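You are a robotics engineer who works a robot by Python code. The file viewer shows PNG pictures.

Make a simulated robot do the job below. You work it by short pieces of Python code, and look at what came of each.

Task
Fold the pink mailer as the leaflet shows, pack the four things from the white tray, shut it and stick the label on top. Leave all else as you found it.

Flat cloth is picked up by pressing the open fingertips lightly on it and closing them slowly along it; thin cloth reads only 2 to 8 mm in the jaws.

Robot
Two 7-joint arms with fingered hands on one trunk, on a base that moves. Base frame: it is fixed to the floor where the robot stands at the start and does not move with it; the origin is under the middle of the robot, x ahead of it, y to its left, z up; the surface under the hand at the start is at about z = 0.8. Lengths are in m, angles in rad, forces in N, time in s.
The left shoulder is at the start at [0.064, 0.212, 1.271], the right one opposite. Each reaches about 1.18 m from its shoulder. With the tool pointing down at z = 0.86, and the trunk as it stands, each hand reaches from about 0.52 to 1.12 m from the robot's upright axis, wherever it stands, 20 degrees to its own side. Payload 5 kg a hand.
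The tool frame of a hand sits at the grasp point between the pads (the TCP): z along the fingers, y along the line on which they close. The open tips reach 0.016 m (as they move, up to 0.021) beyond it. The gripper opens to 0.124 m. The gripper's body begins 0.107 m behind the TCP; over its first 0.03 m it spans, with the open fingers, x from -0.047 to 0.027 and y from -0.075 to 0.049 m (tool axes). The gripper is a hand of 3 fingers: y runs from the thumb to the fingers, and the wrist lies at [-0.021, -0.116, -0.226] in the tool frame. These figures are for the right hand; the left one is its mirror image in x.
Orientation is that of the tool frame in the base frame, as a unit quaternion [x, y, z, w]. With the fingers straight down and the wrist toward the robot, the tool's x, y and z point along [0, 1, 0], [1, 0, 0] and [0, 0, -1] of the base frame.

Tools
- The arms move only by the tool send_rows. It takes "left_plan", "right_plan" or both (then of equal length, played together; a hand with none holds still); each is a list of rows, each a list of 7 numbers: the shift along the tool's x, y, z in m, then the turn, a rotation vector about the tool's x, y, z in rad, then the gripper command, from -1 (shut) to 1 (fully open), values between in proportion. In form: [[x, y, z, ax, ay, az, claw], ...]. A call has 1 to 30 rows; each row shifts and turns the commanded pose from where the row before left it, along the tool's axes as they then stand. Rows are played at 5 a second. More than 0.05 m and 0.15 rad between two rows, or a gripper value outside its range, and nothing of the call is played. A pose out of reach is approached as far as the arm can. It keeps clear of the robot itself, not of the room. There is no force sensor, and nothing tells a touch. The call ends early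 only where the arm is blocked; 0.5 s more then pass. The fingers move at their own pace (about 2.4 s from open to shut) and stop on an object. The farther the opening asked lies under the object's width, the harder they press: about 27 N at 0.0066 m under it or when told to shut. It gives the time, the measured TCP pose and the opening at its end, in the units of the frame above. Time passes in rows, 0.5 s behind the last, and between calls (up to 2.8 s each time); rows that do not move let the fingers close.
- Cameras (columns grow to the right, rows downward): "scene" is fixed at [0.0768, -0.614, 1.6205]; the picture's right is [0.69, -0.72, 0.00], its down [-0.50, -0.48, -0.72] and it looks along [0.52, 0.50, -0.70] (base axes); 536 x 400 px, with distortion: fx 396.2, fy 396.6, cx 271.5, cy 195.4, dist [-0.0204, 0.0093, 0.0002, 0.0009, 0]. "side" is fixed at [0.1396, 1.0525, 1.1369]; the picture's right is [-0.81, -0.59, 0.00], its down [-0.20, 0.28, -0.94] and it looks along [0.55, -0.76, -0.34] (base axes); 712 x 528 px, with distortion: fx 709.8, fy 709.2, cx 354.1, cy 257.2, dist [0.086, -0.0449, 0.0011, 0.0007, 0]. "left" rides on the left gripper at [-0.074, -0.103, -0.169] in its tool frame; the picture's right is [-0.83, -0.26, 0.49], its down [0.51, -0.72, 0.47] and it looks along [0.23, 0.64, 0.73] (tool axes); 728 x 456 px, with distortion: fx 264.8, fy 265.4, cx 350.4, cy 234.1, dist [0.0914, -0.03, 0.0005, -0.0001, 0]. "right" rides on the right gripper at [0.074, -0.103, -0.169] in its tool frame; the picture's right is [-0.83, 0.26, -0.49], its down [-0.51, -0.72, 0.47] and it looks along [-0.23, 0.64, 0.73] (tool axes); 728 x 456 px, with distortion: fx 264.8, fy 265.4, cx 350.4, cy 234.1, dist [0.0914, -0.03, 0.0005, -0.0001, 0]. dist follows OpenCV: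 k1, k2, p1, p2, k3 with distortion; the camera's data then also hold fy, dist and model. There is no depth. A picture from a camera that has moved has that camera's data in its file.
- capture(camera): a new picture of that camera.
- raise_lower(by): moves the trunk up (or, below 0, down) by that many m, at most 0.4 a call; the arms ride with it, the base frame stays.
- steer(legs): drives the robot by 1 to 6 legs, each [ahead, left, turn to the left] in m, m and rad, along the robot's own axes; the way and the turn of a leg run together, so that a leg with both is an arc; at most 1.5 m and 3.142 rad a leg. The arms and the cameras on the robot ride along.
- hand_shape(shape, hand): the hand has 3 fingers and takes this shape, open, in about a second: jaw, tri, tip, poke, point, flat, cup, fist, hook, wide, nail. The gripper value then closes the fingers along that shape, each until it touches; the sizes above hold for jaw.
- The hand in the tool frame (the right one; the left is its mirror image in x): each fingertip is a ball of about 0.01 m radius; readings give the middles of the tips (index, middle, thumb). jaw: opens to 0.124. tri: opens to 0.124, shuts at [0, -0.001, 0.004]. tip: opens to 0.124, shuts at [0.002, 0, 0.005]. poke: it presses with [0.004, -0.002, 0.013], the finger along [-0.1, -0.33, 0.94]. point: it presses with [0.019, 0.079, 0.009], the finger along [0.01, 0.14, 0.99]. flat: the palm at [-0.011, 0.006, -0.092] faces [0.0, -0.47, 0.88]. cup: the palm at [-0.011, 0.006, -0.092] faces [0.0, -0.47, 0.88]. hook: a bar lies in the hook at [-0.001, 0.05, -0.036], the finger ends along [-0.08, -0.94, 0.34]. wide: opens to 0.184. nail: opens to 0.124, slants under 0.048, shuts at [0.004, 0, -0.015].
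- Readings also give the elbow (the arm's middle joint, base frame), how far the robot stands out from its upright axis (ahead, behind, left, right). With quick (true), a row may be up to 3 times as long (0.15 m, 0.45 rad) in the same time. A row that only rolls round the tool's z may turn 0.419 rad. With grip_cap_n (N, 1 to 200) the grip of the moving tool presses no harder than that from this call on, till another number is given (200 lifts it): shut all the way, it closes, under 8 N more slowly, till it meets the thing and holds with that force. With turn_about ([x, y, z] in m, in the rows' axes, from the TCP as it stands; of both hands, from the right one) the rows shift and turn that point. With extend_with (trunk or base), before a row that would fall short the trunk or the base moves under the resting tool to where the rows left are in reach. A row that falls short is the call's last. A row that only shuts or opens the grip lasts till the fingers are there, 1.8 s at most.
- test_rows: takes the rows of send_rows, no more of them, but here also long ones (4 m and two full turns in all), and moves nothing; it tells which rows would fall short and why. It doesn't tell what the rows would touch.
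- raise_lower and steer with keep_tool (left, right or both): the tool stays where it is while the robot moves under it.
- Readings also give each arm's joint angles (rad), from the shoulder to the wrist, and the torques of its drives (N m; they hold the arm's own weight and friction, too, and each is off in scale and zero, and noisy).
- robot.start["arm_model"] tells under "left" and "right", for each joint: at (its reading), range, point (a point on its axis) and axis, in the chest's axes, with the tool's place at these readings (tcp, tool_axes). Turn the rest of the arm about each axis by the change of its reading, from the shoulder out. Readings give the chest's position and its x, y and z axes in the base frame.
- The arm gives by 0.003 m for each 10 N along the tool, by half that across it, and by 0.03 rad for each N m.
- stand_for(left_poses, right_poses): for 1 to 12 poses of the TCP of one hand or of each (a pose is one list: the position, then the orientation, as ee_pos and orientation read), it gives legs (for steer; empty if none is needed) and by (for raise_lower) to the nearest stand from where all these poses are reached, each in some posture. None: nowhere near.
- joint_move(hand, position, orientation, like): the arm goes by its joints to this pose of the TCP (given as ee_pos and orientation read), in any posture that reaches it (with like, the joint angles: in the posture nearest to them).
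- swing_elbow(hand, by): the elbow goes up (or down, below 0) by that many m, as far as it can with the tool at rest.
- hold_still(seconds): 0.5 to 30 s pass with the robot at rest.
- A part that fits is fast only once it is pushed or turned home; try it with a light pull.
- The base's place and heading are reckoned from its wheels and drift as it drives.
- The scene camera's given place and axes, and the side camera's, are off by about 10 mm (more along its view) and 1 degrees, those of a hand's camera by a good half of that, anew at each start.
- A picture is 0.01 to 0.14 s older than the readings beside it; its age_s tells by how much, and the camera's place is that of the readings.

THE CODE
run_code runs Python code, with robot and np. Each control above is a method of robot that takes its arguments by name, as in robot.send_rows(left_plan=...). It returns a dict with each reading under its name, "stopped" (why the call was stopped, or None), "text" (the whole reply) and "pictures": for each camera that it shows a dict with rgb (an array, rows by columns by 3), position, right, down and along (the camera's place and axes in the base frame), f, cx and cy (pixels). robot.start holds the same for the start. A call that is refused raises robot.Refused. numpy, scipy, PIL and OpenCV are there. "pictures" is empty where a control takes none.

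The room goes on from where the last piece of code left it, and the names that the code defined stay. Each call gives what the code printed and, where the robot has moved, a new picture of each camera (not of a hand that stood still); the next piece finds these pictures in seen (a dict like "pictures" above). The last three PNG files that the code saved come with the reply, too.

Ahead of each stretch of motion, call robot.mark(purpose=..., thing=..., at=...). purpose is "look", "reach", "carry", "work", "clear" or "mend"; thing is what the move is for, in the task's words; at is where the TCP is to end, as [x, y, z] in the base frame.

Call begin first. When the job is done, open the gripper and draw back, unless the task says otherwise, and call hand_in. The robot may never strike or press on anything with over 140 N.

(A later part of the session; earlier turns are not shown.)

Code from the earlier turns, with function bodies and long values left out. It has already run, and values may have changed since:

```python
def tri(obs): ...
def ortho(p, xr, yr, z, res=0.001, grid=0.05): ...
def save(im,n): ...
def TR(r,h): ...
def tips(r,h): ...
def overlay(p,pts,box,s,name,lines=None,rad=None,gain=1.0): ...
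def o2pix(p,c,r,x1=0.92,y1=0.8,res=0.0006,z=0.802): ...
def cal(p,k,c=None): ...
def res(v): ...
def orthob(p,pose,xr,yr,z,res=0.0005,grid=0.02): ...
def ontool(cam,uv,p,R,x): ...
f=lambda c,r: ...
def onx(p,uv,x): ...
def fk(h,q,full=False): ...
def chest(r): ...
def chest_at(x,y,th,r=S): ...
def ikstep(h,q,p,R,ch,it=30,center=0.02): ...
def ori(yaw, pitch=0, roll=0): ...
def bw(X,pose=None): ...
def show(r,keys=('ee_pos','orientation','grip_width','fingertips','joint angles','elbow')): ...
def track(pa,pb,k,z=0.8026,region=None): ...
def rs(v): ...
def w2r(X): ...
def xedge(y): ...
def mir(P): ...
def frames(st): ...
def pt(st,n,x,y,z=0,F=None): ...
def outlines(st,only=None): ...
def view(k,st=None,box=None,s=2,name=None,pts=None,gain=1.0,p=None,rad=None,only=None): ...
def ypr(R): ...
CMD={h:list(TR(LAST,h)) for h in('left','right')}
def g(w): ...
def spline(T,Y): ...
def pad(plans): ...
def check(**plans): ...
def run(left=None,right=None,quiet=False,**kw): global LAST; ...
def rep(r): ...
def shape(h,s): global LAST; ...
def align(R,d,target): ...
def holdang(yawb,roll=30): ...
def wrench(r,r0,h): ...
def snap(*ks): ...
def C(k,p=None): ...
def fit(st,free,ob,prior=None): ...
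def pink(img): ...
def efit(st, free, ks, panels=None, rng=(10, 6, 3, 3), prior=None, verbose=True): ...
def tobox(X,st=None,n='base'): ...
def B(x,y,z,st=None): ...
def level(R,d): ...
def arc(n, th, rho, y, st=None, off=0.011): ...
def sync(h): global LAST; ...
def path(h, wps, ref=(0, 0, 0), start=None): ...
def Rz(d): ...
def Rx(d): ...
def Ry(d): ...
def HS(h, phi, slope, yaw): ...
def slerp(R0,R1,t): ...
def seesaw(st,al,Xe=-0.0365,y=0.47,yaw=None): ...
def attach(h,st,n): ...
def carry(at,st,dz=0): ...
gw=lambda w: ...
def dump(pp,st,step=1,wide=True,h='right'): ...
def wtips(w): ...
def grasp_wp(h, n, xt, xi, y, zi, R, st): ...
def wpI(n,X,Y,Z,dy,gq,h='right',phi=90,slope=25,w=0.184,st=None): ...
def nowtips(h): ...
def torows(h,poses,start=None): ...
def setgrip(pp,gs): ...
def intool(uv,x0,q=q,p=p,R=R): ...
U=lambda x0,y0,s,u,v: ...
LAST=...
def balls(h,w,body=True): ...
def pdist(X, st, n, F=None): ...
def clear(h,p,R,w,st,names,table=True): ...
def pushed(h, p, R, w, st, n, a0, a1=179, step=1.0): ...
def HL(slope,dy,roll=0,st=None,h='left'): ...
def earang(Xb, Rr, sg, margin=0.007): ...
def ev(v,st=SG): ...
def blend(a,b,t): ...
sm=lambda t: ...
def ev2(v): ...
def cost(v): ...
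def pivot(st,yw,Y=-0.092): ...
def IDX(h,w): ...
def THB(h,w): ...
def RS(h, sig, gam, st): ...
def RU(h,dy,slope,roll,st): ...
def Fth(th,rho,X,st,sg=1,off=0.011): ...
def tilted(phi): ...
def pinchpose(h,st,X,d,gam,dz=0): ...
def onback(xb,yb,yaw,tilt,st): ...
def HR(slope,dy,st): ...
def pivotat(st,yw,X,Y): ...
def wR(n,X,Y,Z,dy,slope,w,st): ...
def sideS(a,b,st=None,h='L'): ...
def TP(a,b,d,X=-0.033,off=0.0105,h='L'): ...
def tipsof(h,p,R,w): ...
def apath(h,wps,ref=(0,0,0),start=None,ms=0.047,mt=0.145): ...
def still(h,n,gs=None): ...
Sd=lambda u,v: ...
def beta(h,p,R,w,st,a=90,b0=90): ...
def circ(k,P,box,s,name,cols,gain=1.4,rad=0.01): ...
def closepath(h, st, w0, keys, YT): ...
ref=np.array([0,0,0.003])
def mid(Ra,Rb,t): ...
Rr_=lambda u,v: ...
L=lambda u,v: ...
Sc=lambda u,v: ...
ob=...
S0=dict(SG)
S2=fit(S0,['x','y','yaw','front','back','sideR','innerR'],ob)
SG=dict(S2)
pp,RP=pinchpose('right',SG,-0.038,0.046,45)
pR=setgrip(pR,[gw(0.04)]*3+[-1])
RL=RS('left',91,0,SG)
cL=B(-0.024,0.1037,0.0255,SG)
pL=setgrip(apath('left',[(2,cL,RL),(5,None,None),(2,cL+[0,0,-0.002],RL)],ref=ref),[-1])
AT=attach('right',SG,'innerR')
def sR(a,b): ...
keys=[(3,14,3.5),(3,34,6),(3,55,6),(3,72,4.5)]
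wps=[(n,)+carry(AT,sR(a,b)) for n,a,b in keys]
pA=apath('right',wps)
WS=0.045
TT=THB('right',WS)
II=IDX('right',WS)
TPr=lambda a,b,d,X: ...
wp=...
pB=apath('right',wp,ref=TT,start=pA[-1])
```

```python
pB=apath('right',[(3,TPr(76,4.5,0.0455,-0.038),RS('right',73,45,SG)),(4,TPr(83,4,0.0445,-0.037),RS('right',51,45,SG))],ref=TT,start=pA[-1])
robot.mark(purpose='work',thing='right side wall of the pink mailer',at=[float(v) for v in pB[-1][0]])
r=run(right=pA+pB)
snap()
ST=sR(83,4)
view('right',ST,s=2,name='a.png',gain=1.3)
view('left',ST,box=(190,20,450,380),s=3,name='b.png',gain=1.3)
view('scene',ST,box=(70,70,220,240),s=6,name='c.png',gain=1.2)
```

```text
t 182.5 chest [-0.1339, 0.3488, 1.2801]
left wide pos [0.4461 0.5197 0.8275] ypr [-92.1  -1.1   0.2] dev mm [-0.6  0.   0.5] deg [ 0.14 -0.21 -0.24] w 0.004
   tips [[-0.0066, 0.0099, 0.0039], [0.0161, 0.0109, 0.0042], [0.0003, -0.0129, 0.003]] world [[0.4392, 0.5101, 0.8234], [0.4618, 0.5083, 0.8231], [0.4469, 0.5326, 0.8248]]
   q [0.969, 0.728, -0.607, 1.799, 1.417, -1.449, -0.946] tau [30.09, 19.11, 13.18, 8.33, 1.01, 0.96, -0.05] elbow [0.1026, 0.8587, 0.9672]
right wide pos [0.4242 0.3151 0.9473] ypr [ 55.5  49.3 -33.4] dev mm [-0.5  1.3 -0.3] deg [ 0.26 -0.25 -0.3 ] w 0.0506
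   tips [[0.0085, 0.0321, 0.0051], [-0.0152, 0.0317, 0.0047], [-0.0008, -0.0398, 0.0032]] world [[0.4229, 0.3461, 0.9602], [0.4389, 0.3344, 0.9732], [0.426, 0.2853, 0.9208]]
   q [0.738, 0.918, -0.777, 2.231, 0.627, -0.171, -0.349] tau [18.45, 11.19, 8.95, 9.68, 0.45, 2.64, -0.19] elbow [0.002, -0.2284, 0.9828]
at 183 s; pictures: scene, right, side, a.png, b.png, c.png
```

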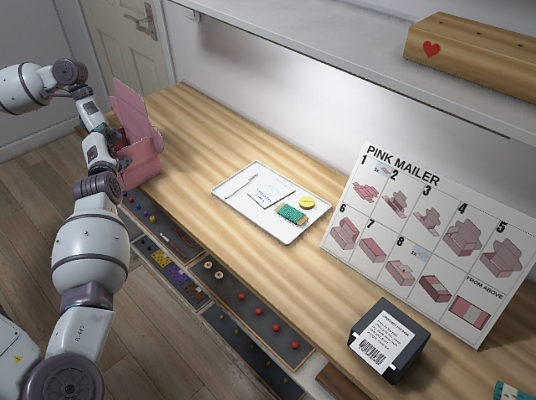

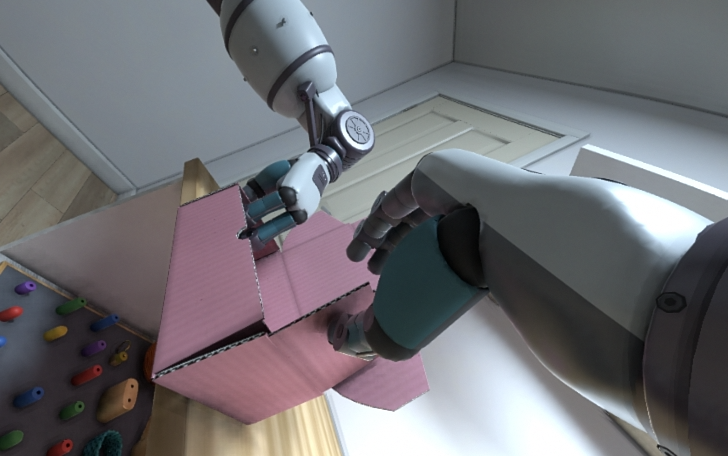

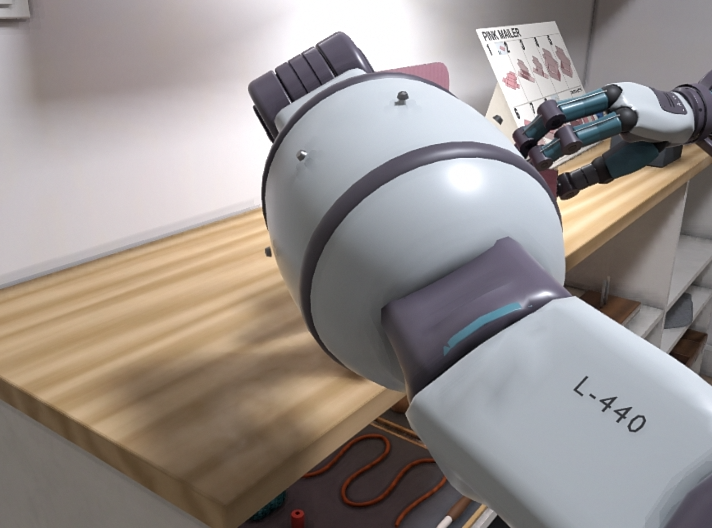

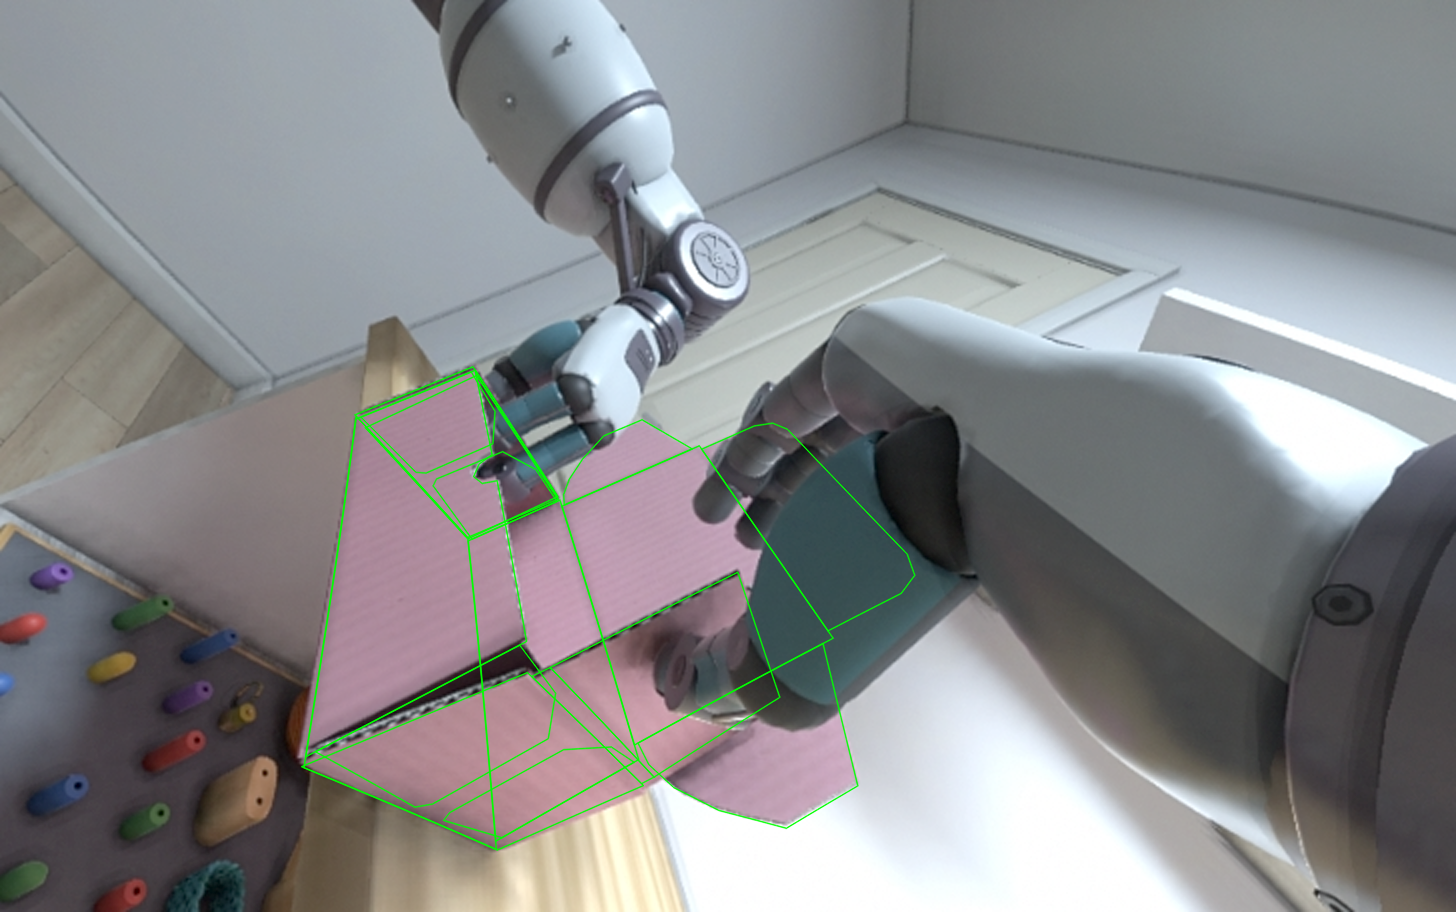

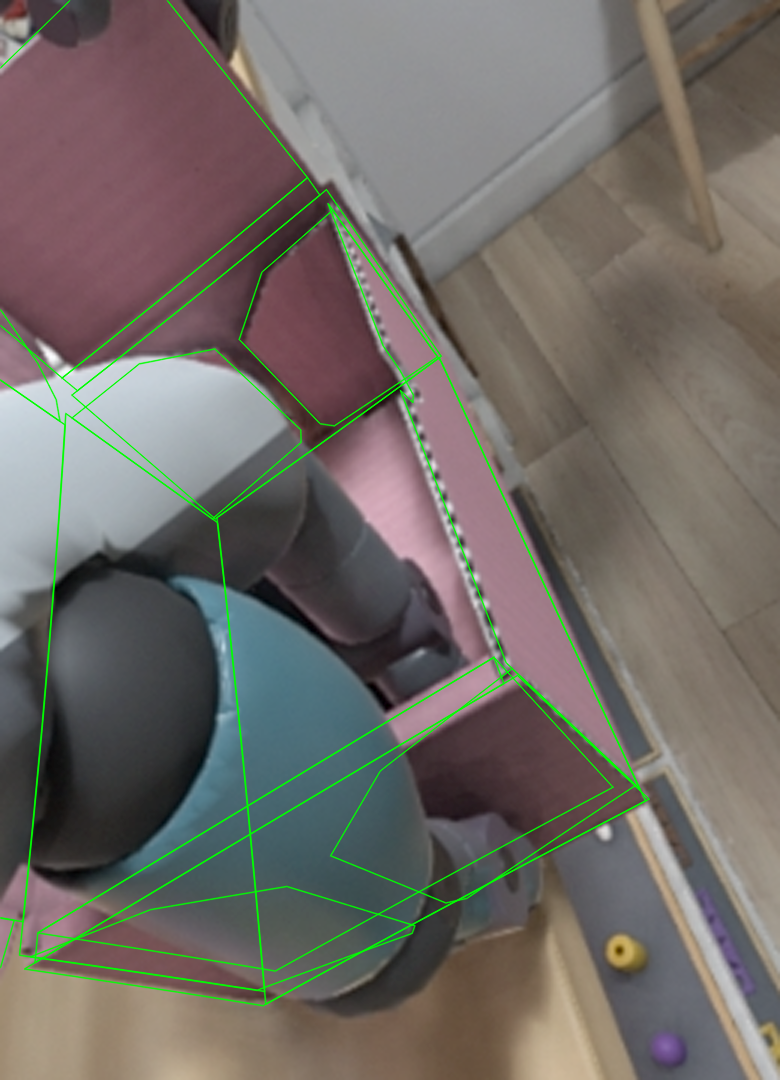

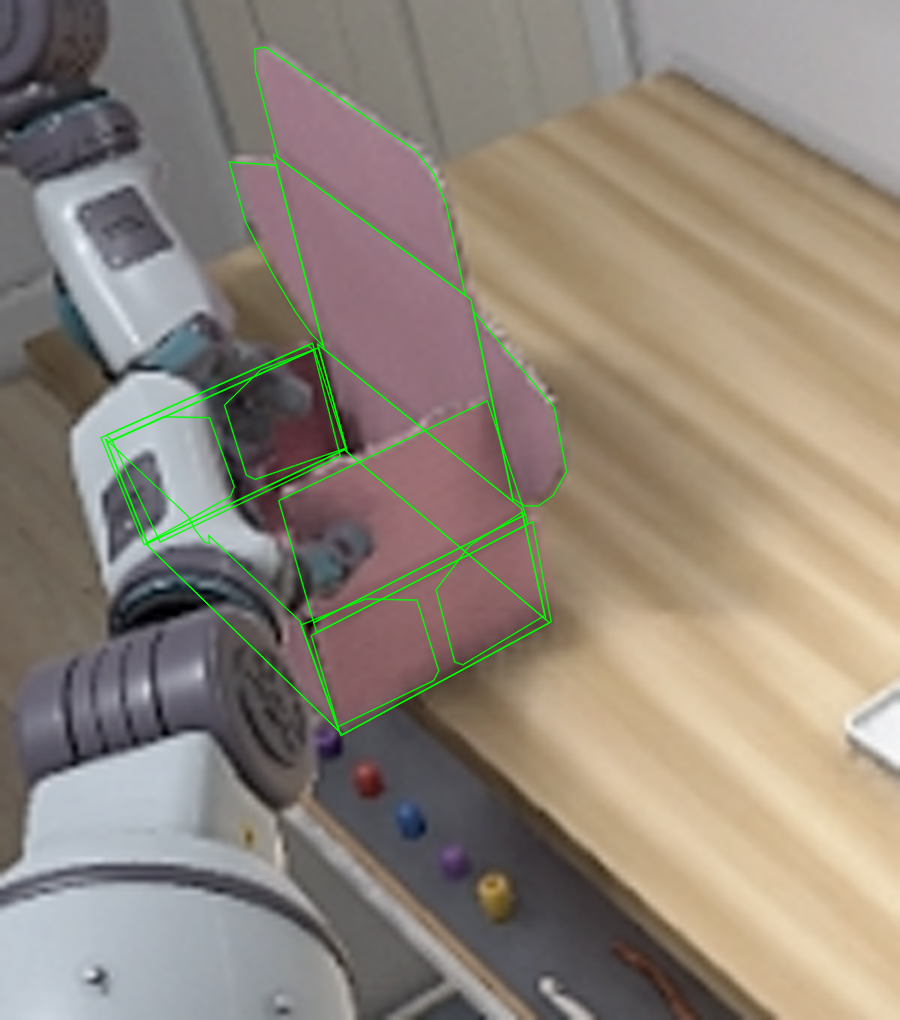

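```python
YR=0.1205
wp=[(5,TPr(88,3,0.042,-0.036),RS('right',20,43,SG)),(4,TPr(89,1.5,0.030,-0.034),RS('right',-5,40,SG)),
    (4,B(-0.032,-YR,0.080,SG),RS('right',-2,38,SG)),(3,B(-0.030,-YR,0.062,SG),RS('right',10,33,SG)),
    (3,B(-0.029,-YR,0.061,SG),RS('right',28,24,SG)),(3,B(-0.028,-YR,0.062,SG),RS('right',47,12,SG)),(3,B(-0.027,-YR,0.061,SG),RS('right',63,2,SG))]
pC=apath('right',wp,ref=TT); print(len(pC)); b=95
for p,R,gr in pC[12:]:
    b,last,s=beta('right',p,R,WS,SG,b0=max(90,b-3))
    print(b,last,np.round(tobox(np.array([p+R@II,p+R@TT]),SG,'base'),3).tolist(), clear('right',p,R,WS,s,['sideR','spineR','dustR','lid','front']))
check(right=pC)
robot.mark(purpose='work',thing='right inner wall of the pink mailer',at=[float(v) for v in pC[-1][0]])
r=run(right=pC)
snap()
ST=s
view('right',ST,box=(150,100,530,440),s=3,name='a.png',gain=1.3)
view('right',None,box=(290,170,410,330),s=7,name='b.png',gain=1.3)
view('left',None,box=(190,40,400,260),s=5,name='c.png',gain=1.3)
```

```text
25
92.5 ('i2', -0.038, 0.065) [[-0.038, -0.116, 0.144], [-0.032, -0.121, 0.079]] {'sideR': (0.0026, 't2'), 'spineR': (0.0012, 't2'), 'dustR': (0.0743, 'm2'), 'lid': (0.081, 'm2'), 'front': (0.0218, 't2'), 'table': (0.0672, 't1')}
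95.5 ('i2', -0.038, 0.057) [[-0.037, -0.114, 0.137], [-0.031, -0.121, 0.072]] {'sideR': (0.0011, 't2'), 'spineR': (0.0012, 't2'), 'dustR': (0.0731, 'm2'), 'lid': (0.0787, 'm2'), 'front': (0.0224, 't2'), 'table': (0.0606, 't1')}
102.0 ('i2', -0.037, 0.049) [[-0.037, -0.109, 0.129], [-0.031, -0.121, 0.065]] {'sideR': (0.0011, 't2'), 'spineR': (0.0037, 't2'), 'dustR': (0.0718, 'm2'), 'lid': (0.0757, 'm2'), 'front': (0.0232, 't2'), 'table': (0.055, 't2')}
109.0 ('i2', -0.037, 0.044) [[-0.036, -0.103, 0.124], [-0.03, -0.121, 0.061]] {'sideR': (0.0011, 't2'), 'spineR': (0.0059, 't2'), 'dustR': (0.0708, 'm2'), 'lid': (0.0731, 'm2'), 'front': (0.0239, 't2'), 'table': (0.0524, 't2')}
116.5 ('i2', -0.037, 0.043) [[-0.036, -0.098, 0.122], [-0.03, -0.12, 0.061]] {'sideR': (0.0011, 't2'), 'spineR': (0.0063, 't2'), 'dustR': (0.0701, 'm2'), 'lid': (0.0711, 'm2'), 'front': (0.0244, 't2'), 'table': (0.052, 't2')}
125.5 ('i2', -0.037, 0.041) [[-0.036, -0.092, 0.119], [-0.029, -0.121, 0.06]] {'sideR': (0.0011, 't2'), 'spineR': (0.0066, 't2'), 'dustR': (0.0693, 'm2'), 'lid': (0.0694, 'm2'), 'front': (0.0249, 't2'), 'table': (0.0516, 't2')}
134.5 ('i2', -0.037, 0.04) [[-0.036, -0.086, 0.115], [-0.029, -0.12, 0.06]] {'sideR': (0.0011, 't2'), 'spineR': (0.0067, 't2'), 'dustR': (0.0686, 'm2'), 'lid': (0.0686, 'm2'), 'front': (0.0252, 't2'), 'table': (0.0513, 't2')}
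143.0 ('i2', -0.037, 0.04) [[-0.036, -0.08, 0.112], [-0.029, -0.121, 0.061]] {'sideR': (0.0011, 't2'), 'spineR': (0.0066, 't2'), 'dustR': (0.0684, 'm2'), 'lid': (0.0678, 'm2'), 'front': (0.0255, 't2'), 'table': (0.0515, 't2')}
151.0 ('i2', -0.037, 0.041) [[-0.036, -0.075, 0.108], [-0.028, -0.12, 0.061]] {'sideR': (0.0011, 't2'), 'spineR': (0.0063, 't2'), 'dustR': (0.0688, 'm2'), 'lid': (0.067, 'm2'), 'front': (0.0258, 't2'), 'table': (0.0519, 't2')}
159.0 ('i2', -0.036, 0.041) [[-0.036, -0.071, 0.103], [-0.028, -0.12, 0.061]] {'sideR': (0.0011, 't2'), 'spineR': (0.0061, 't2'), 'dustR': (0.0697, 'm2'), 'lid': (0.0663, 'm2'), 'front': (0.0261, 't2'), 'table': (0.0521, 't2')}
167.5 ('i2', -0.036, 0.041) [[-0.036, -0.067, 0.098], [-0.028, -0.12, 0.061]] {'sideR': (0.0012, 't2'), 'spineR': (0.0064, 't2'), 'dustR': (0.0706, 'm2'), 'lid': (0.0654, 'm2'), 'front': (0.0242, 'i2'), 'table': (0.0518, 't2')}
175.5 ('i2', -0.036, 0.042) [[-0.035, -0.063, 0.092], [-0.027, -0.121, 0.061]] {'sideR': (0.0012, 't2'), 'spineR': (0.0067, 't2'), 'dustR': (0.0652, 'palm'), 'lid': (0.0647, 'm2'), 'front': (0.0206, 'i2'), 'table': (0.0512, 't2')}
180.5 ('i2', -0.036, 0.042) [[-0.035, -0.062, 0.088], [-0.027, -0.12, 0.06]] {'sideR': (0.0013, 't2'), 'spineR': (0.0067, 't2'), 'dustR': (0.0607, 'palm'), 'lid': (0.0622, 'palm'), 'front': (0.0186, 'i2'), 'table': (0.0509, 't2')}
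right rows 25 max step 0.009 turn 0.144 ik err 0.0000 margin 0.30 elbow [ 0.22 -0.2   1.24] q [ 1.93  0.85 -2.03  1.85 -0.25  0.41  1.39]
every row is in reach
right fingertips at the last pose, as now bent (base frame): [[0.431, 0.355, 0.889], [0.454, 0.353, 0.89], [0.437, 0.293, 0.86]]
t 188.4 chest [-0.1337, 0.3487, 1.2796]
left wide pos [0.4465 0.5202 0.8274] ypr [-92.1  -1.1   0.2] dev mm [-0.2  0.5  0.4] deg [ 0.14 -0.21 -0.24] w 0.004
   tips [[-0.0066, 0.0095, 0.0046], [0.0157, 0.0106, 0.0039], [0.0012, -0.0141, 0.0036]] world [[0.4396, 0.511, 0.8226], [0.4618, 0.5091, 0.8233], [0.4482, 0.5343, 0.8241]]
   q [0.97, 0.728, -0.607, 1.799, 1.417, -1.45, -0.946] tau [29.03, 17.46, 12.93, 10.04, 1.47, 1.32, 0.11] elbow [0.1066, 0.8614, 0.9707]
right wide pos [0.4368 0.3235 0.88  ] ypr [86.9 27.1 -2. ] dev mm [-0.6 -0.1  0.4] deg [ 0.1  -0.19 -0.34] w 0.0362
   tips [[0.0089, 0.0251, 0.0043], [-0.0154, 0.0261, 0.0042], [0.0008, -0.0298, 0.0029]] world [[0.429, 0.3483, 0.8873], [0.4532, 0.3478, 0.8887], [0.4352, 0.2983, 0.8638]]
   q [1.885, 0.869, -1.96, 1.855, -0.365, 0.414, 1.48] tau [32.99, -3.54, 11.85, 4.72, 1.09, 0.72, -0.26] elbow [0.212, -0.2097, 1.2203]
at 188 s; pictures: scene, right, side, a.png, b.png, c.png
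```

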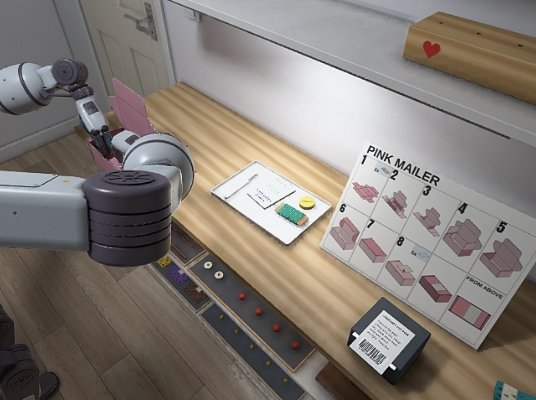

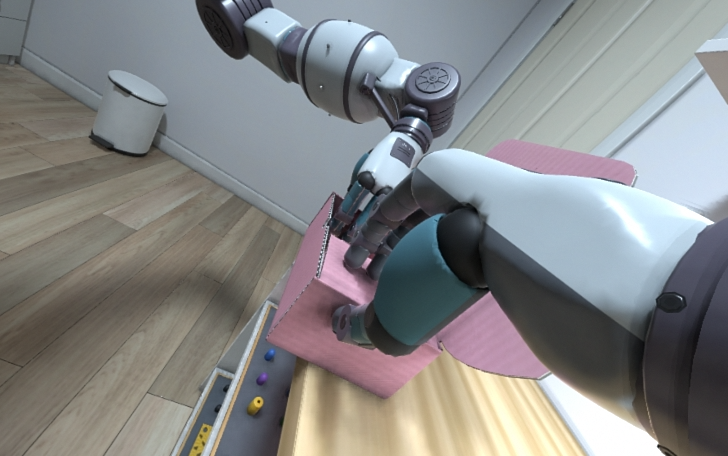

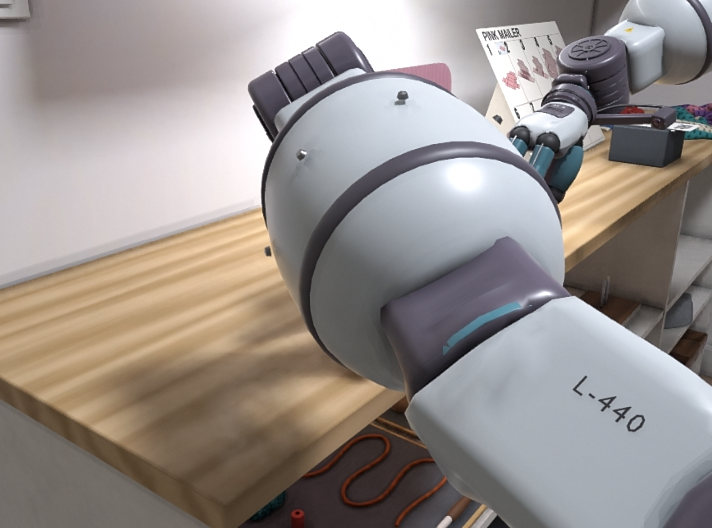

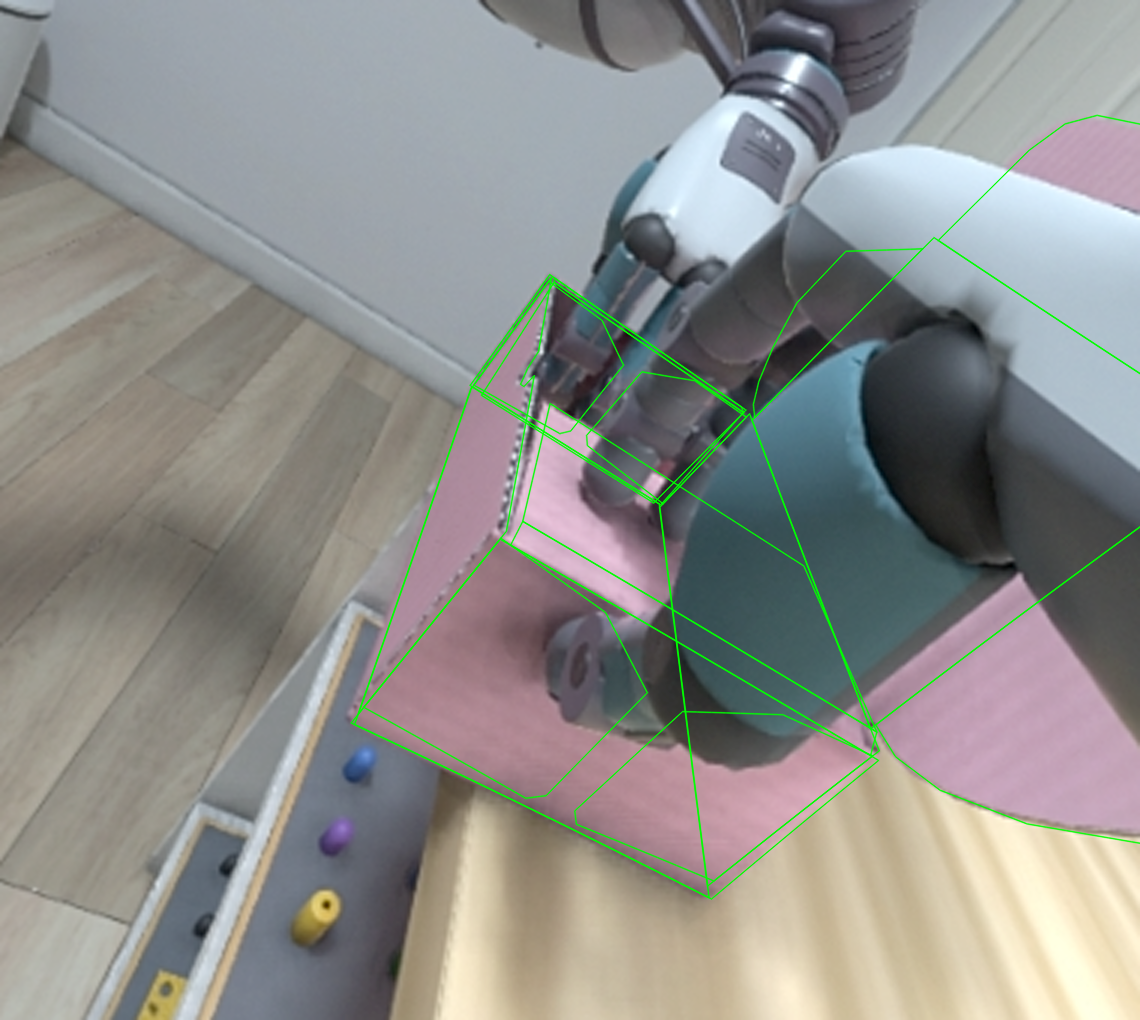

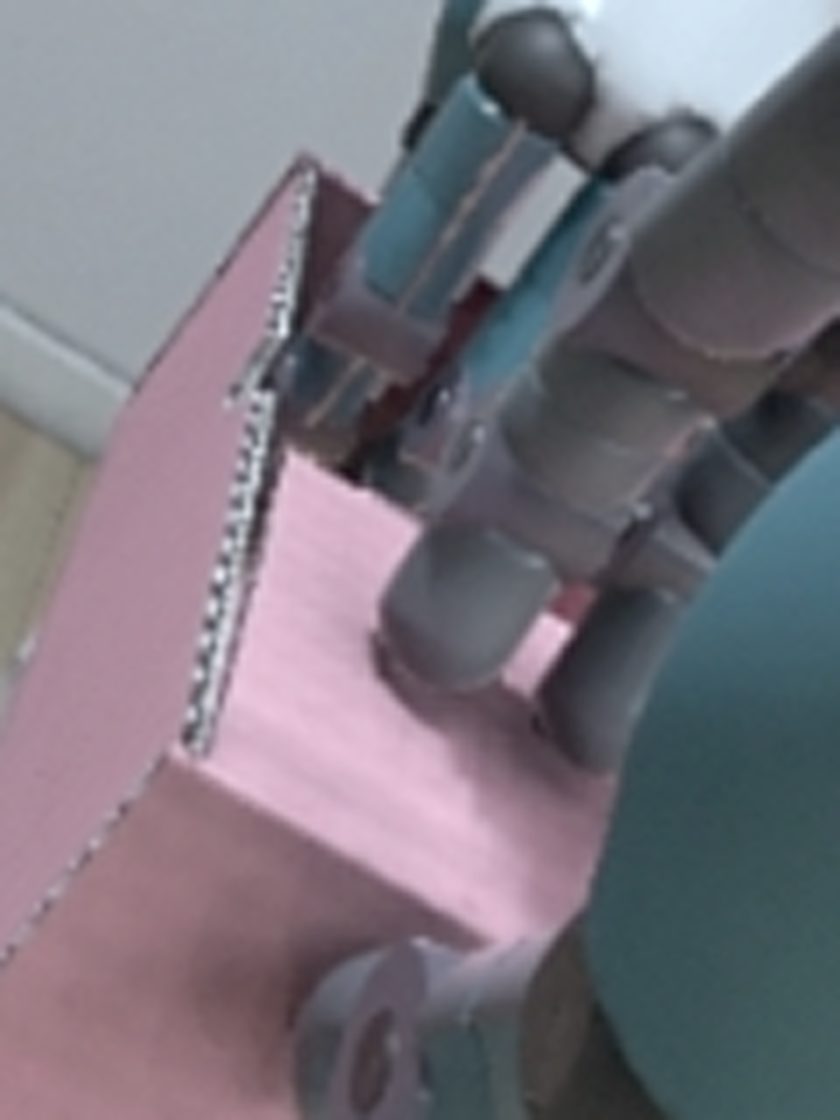

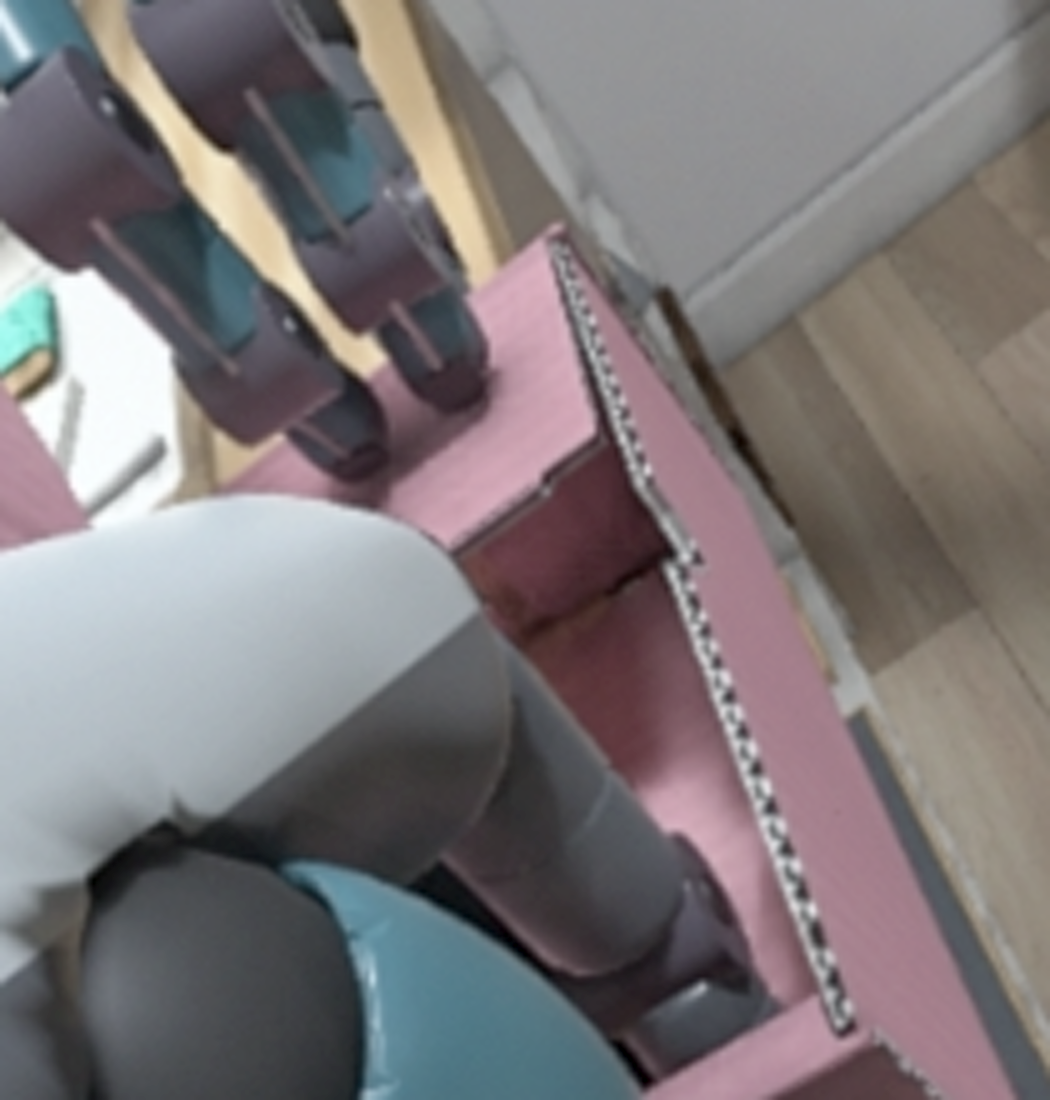

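```python
TT=np.array([0.0005,-0.0298,0.003]); print(tobox(np.array([CMD['right'][0]+CMD['right'][1]@TT]),SG,'base'))
YR=0.1190
pD=apath('right',[(2,B(-0.0265,-YR,0.0615,SG),RS('right',73,0,SG))],ref=TT)
robot.mark(purpose='work',thing='right inner wall of the pink mailer',at=[float(v) for v in B(-0.024,-0.1045,0.033,SG)])
r=run(right=pD)
dz=r['right_ee_pos'][2]-CMD['right'][0][2]
if dz<0.003:
    pE=apath('right',[(4,B(-0.025,-YR,0.052,SG),RS('right',93,0,SG))],ref=TT)
    r=run(right=pE)
snap()
b,last,ST=beta('right',*CMD['right'],0.036,SG); print(b,last)
view('right',ST,box=(150,100,530,440),s=3,name='a.png',gain=1.3)
view('left',ST,box=(190,40,400,260),s=5,name='c.png',gain=1.3)
```

```text
[[-0.02751715 -0.11786771  0.06213245]]
t 189.2 chest [-0.1339, 0.3489, 1.2792]
left wide pos [0.4464 0.52   0.8274] ypr [-92.1  -1.1   0.1] dev mm [-0.3  0.3  0.4] deg [ 0.14 -0.1  -0.24] w 0.004
   tips [[-0.0066, 0.0095, 0.0046], [0.0157, 0.0105, 0.0041], [0.0012, -0.0141, 0.0036]] world [[0.4395, 0.5108, 0.8226], [0.4617, 0.509, 0.8231], [0.4481, 0.5341, 0.8241]]
   q [0.97, 0.728, -0.607, 1.799, 1.417, -1.45, -0.944] tau [29.56, 18.66, 13.13, 9.85, 1.16, 0.91, 0.03] elbow [0.1044, 0.862, 0.969]
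right wide pos [0.4379 0.3247 0.8737] ypr [87.9 17.1 -0.3] dev mm [-0.6 -0.1  0.1] deg [ 0.13 -0.26 -0.3 ] w 0.0365
   tips [[0.0089, 0.0251, 0.0043], [-0.0154, 0.0261, 0.0042], [0.0008, -0.0298, 0.0029]] world [[0.4299, 0.3503, 0.8769], [0.4542, 0.3503, 0.8774], [0.4361, 0.2971, 0.8621]]
   q [2.087, 0.761, -2.176, 1.859, -0.443, 0.368, 1.672] tau [35.44, -5.73, 10.4, 1.26, 0.75, 0.32, -0.34] elbow [0.2517, -0.1758, 1.2834]
t 190.5 chest [-0.1344, 0.3471, 1.2792]
left wide pos [0.4465 0.5195 0.8275] ypr [-92.1  -1.1   0.1] dev mm [-0.2 -0.2  0.5] deg [ 0.14 -0.1  -0.24] w 0.004
   tips [[-0.0066, 0.0095, 0.0046], [0.0157, 0.0105, 0.0041], [0.0012, -0.0141, 0.0036]] world [[0.4396, 0.5103, 0.8227], [0.4618, 0.5085, 0.8232], [0.4482, 0.5336, 0.8242]]
   q [0.97, 0.728, -0.607, 1.799, 1.417, -1.45, -0.946] tau [29.34, 20.05, 13.49, 9.45, 1.1, 0.88, 0.03] elbow [0.1044, 0.862, 0.969]
right wide pos [0.4393 0.3267 0.8547] ypr [87.9 -3.  -0.2] dev mm [-0.8 -0.4  0.8] deg [ 0.02 -0.17 -0.24] w 0.0365
   tips [[0.0089, 0.0251, 0.0043], [-0.0154, 0.0261, 0.0042], [0.0008, -0.0298, 0.0029]] world [[0.4313, 0.3518, 0.8491], [0.4556, 0.352, 0.8492], [0.4374, 0.2968, 0.8534]]
   q [2.381, 0.414, -2.536, 1.859, -0.476, 0.258, 1.963] tau [38.74, -4.21, 7.62, -1.93, 0.52, 0.27, -0.3] elbow [0.3092, -0.0388, 1.4093]
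228.5 ('m2', -0.009, 0.049)
at 190 s; pictures: scene, right, side, a.png, c.png
```

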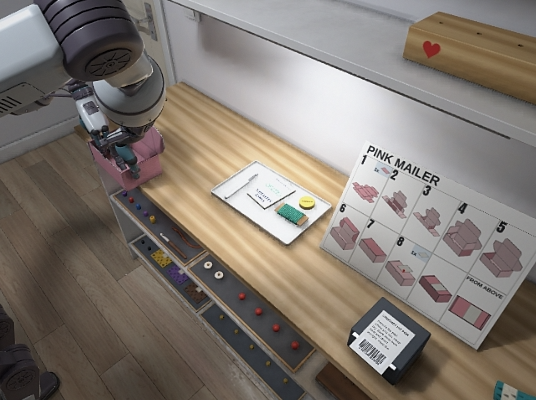

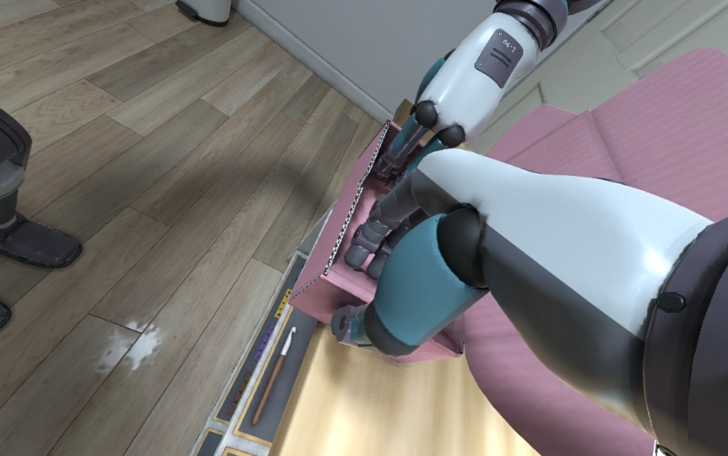

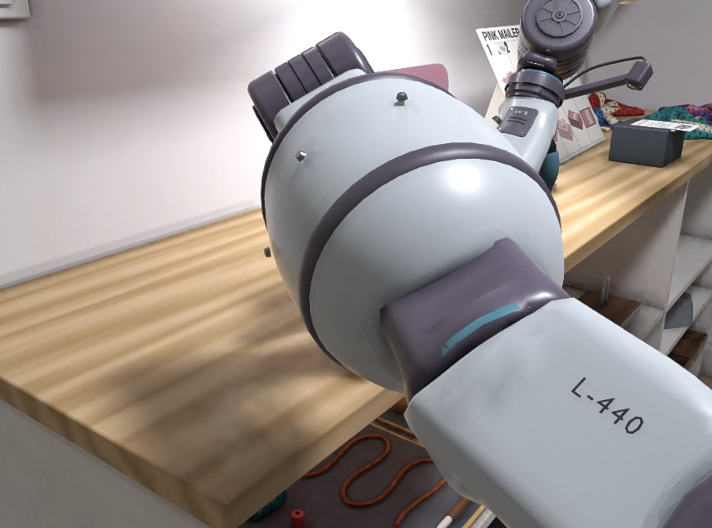

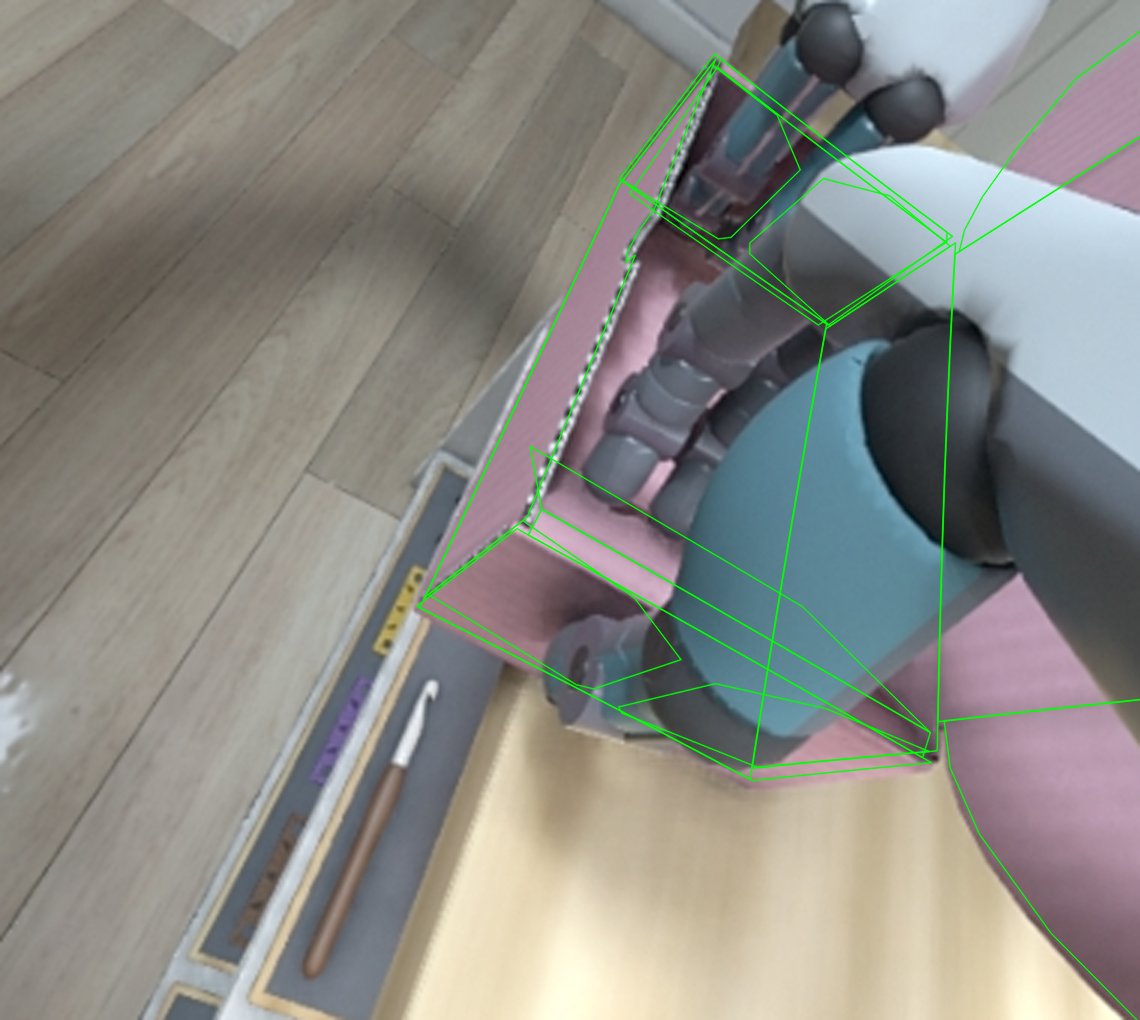

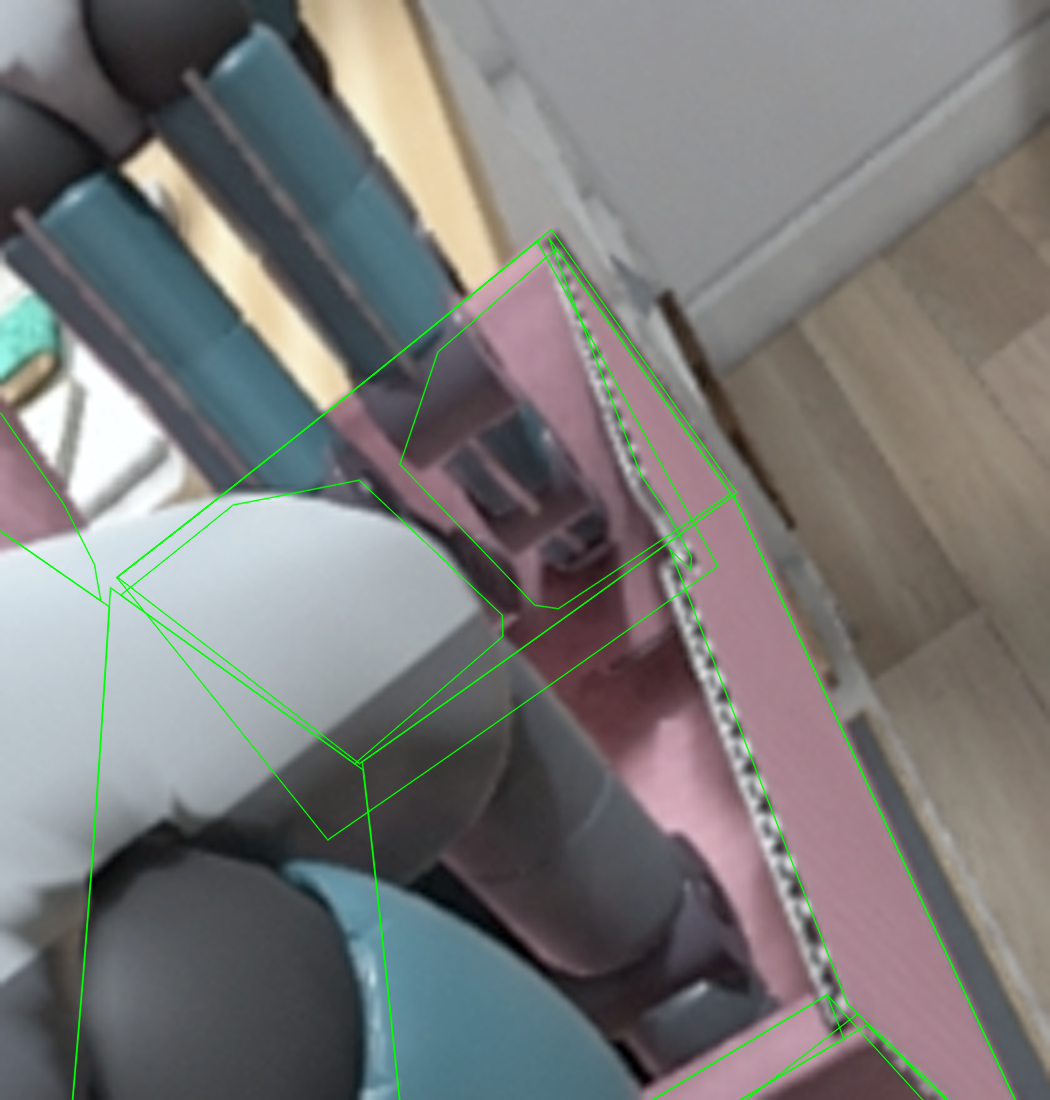

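```python
RR=RS('right',91,0,SG); cR=B(-0.021,-0.1045,0.031,SG)
print(tobox(np.array([CMD['right'][0]+CMD['right'][1]@ref]),SG,'base'))
pH=setgrip(apath('right',[(3,B(-0.023,-0.096,0.038,SG),RS('right',92,0,SG)),(4,cR,RR),(5,None,None)],ref=ref),[-1])
check(right=pH)
robot.mark(purpose='work',thing='right inner wall of the pink mailer',at=[float(v) for v in pH[-1][0]])
r=run(right=pH)
snap()
ST=sR(90,90)
view('right',None,box=(270,170,420,350),s=6,name='a.png',gain=1.3)
view('left',None,box=(250,60,370,200),s=7,name='c.png',gain=1.4)
p,R=TR(LAST,'right'); print(np.round((nowtips('right')-p)@R,4))
```

```text
[[-0.0245     -0.08924084  0.04969039]]
right rows 12 max step 0.006 turn 0.007 ik err 0.0000 margin 0.05 elbow [ 0.29 -0.11  1.33] q [ 2.21  0.58 -2.33  1.83 -0.94  0.38  2.26]
every row is in reach
right fingertips at the last pose, as now bent (base frame): [[0.435, 0.337, 0.83], [0.46, 0.337, 0.83], [0.442, 0.282, 0.832]]
t 193.3 chest [-0.1351, 0.3485, 1.2791]
left wide pos [0.4447 0.5188 0.8273] ypr [-91.9  -1.    0.1] dev mm [-2.  -0.9  0.3] deg [ 0.03 -0.1  -0.13] w 0.004
   tips [[-0.0066, 0.0106, 0.0048], [0.0157, 0.0105, 0.0041], [0.0, -0.0122, 0.0037]] world [[0.4378, 0.5085, 0.8223], [0.46, 0.5078, 0.823], [0.4451, 0.5311, 0.8238]]
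   q [0.97, 0.726, -0.607, 1.799, 1.417, -1.449, -0.946] tau [30.27, 21.9, 13.15, 8.87, 0.54, 0.24, 0.01] elbow [0.103, 0.8614, 0.9647]
right wide pos [0.4418 0.3142 0.8395] ypr [88.1 -0.9 -0.1] dev mm [-1.3  2.6  5. ] deg [ 0.08 -0.13 -0.13] w 0.0234
   tips [[0.0096, 0.0189, 0.0044], [-0.0143, 0.0205, 0.0047], [0.0004, -0.0178, 0.0021]] world [[0.4329, 0.3333, 0.8348], [0.4568, 0.3341, 0.8345], [0.4408, 0.2964, 0.8377]]
   q [2.323, 0.478, -2.505, 1.841, -0.487, 0.271, 1.902] tau [35.33, -4.09, 1.73, -4.2, -0.54, 0.22, -0.83] elbow [0.3053, -0.0656, 1.3851]
[[ 0.0074  0.0167  0.0092]
 [-0.0166  0.0175  0.0093]
 [-0.0019 -0.02    0.0068]]
at 193 s; pictures: scene, right, side, a.png, c.png
```

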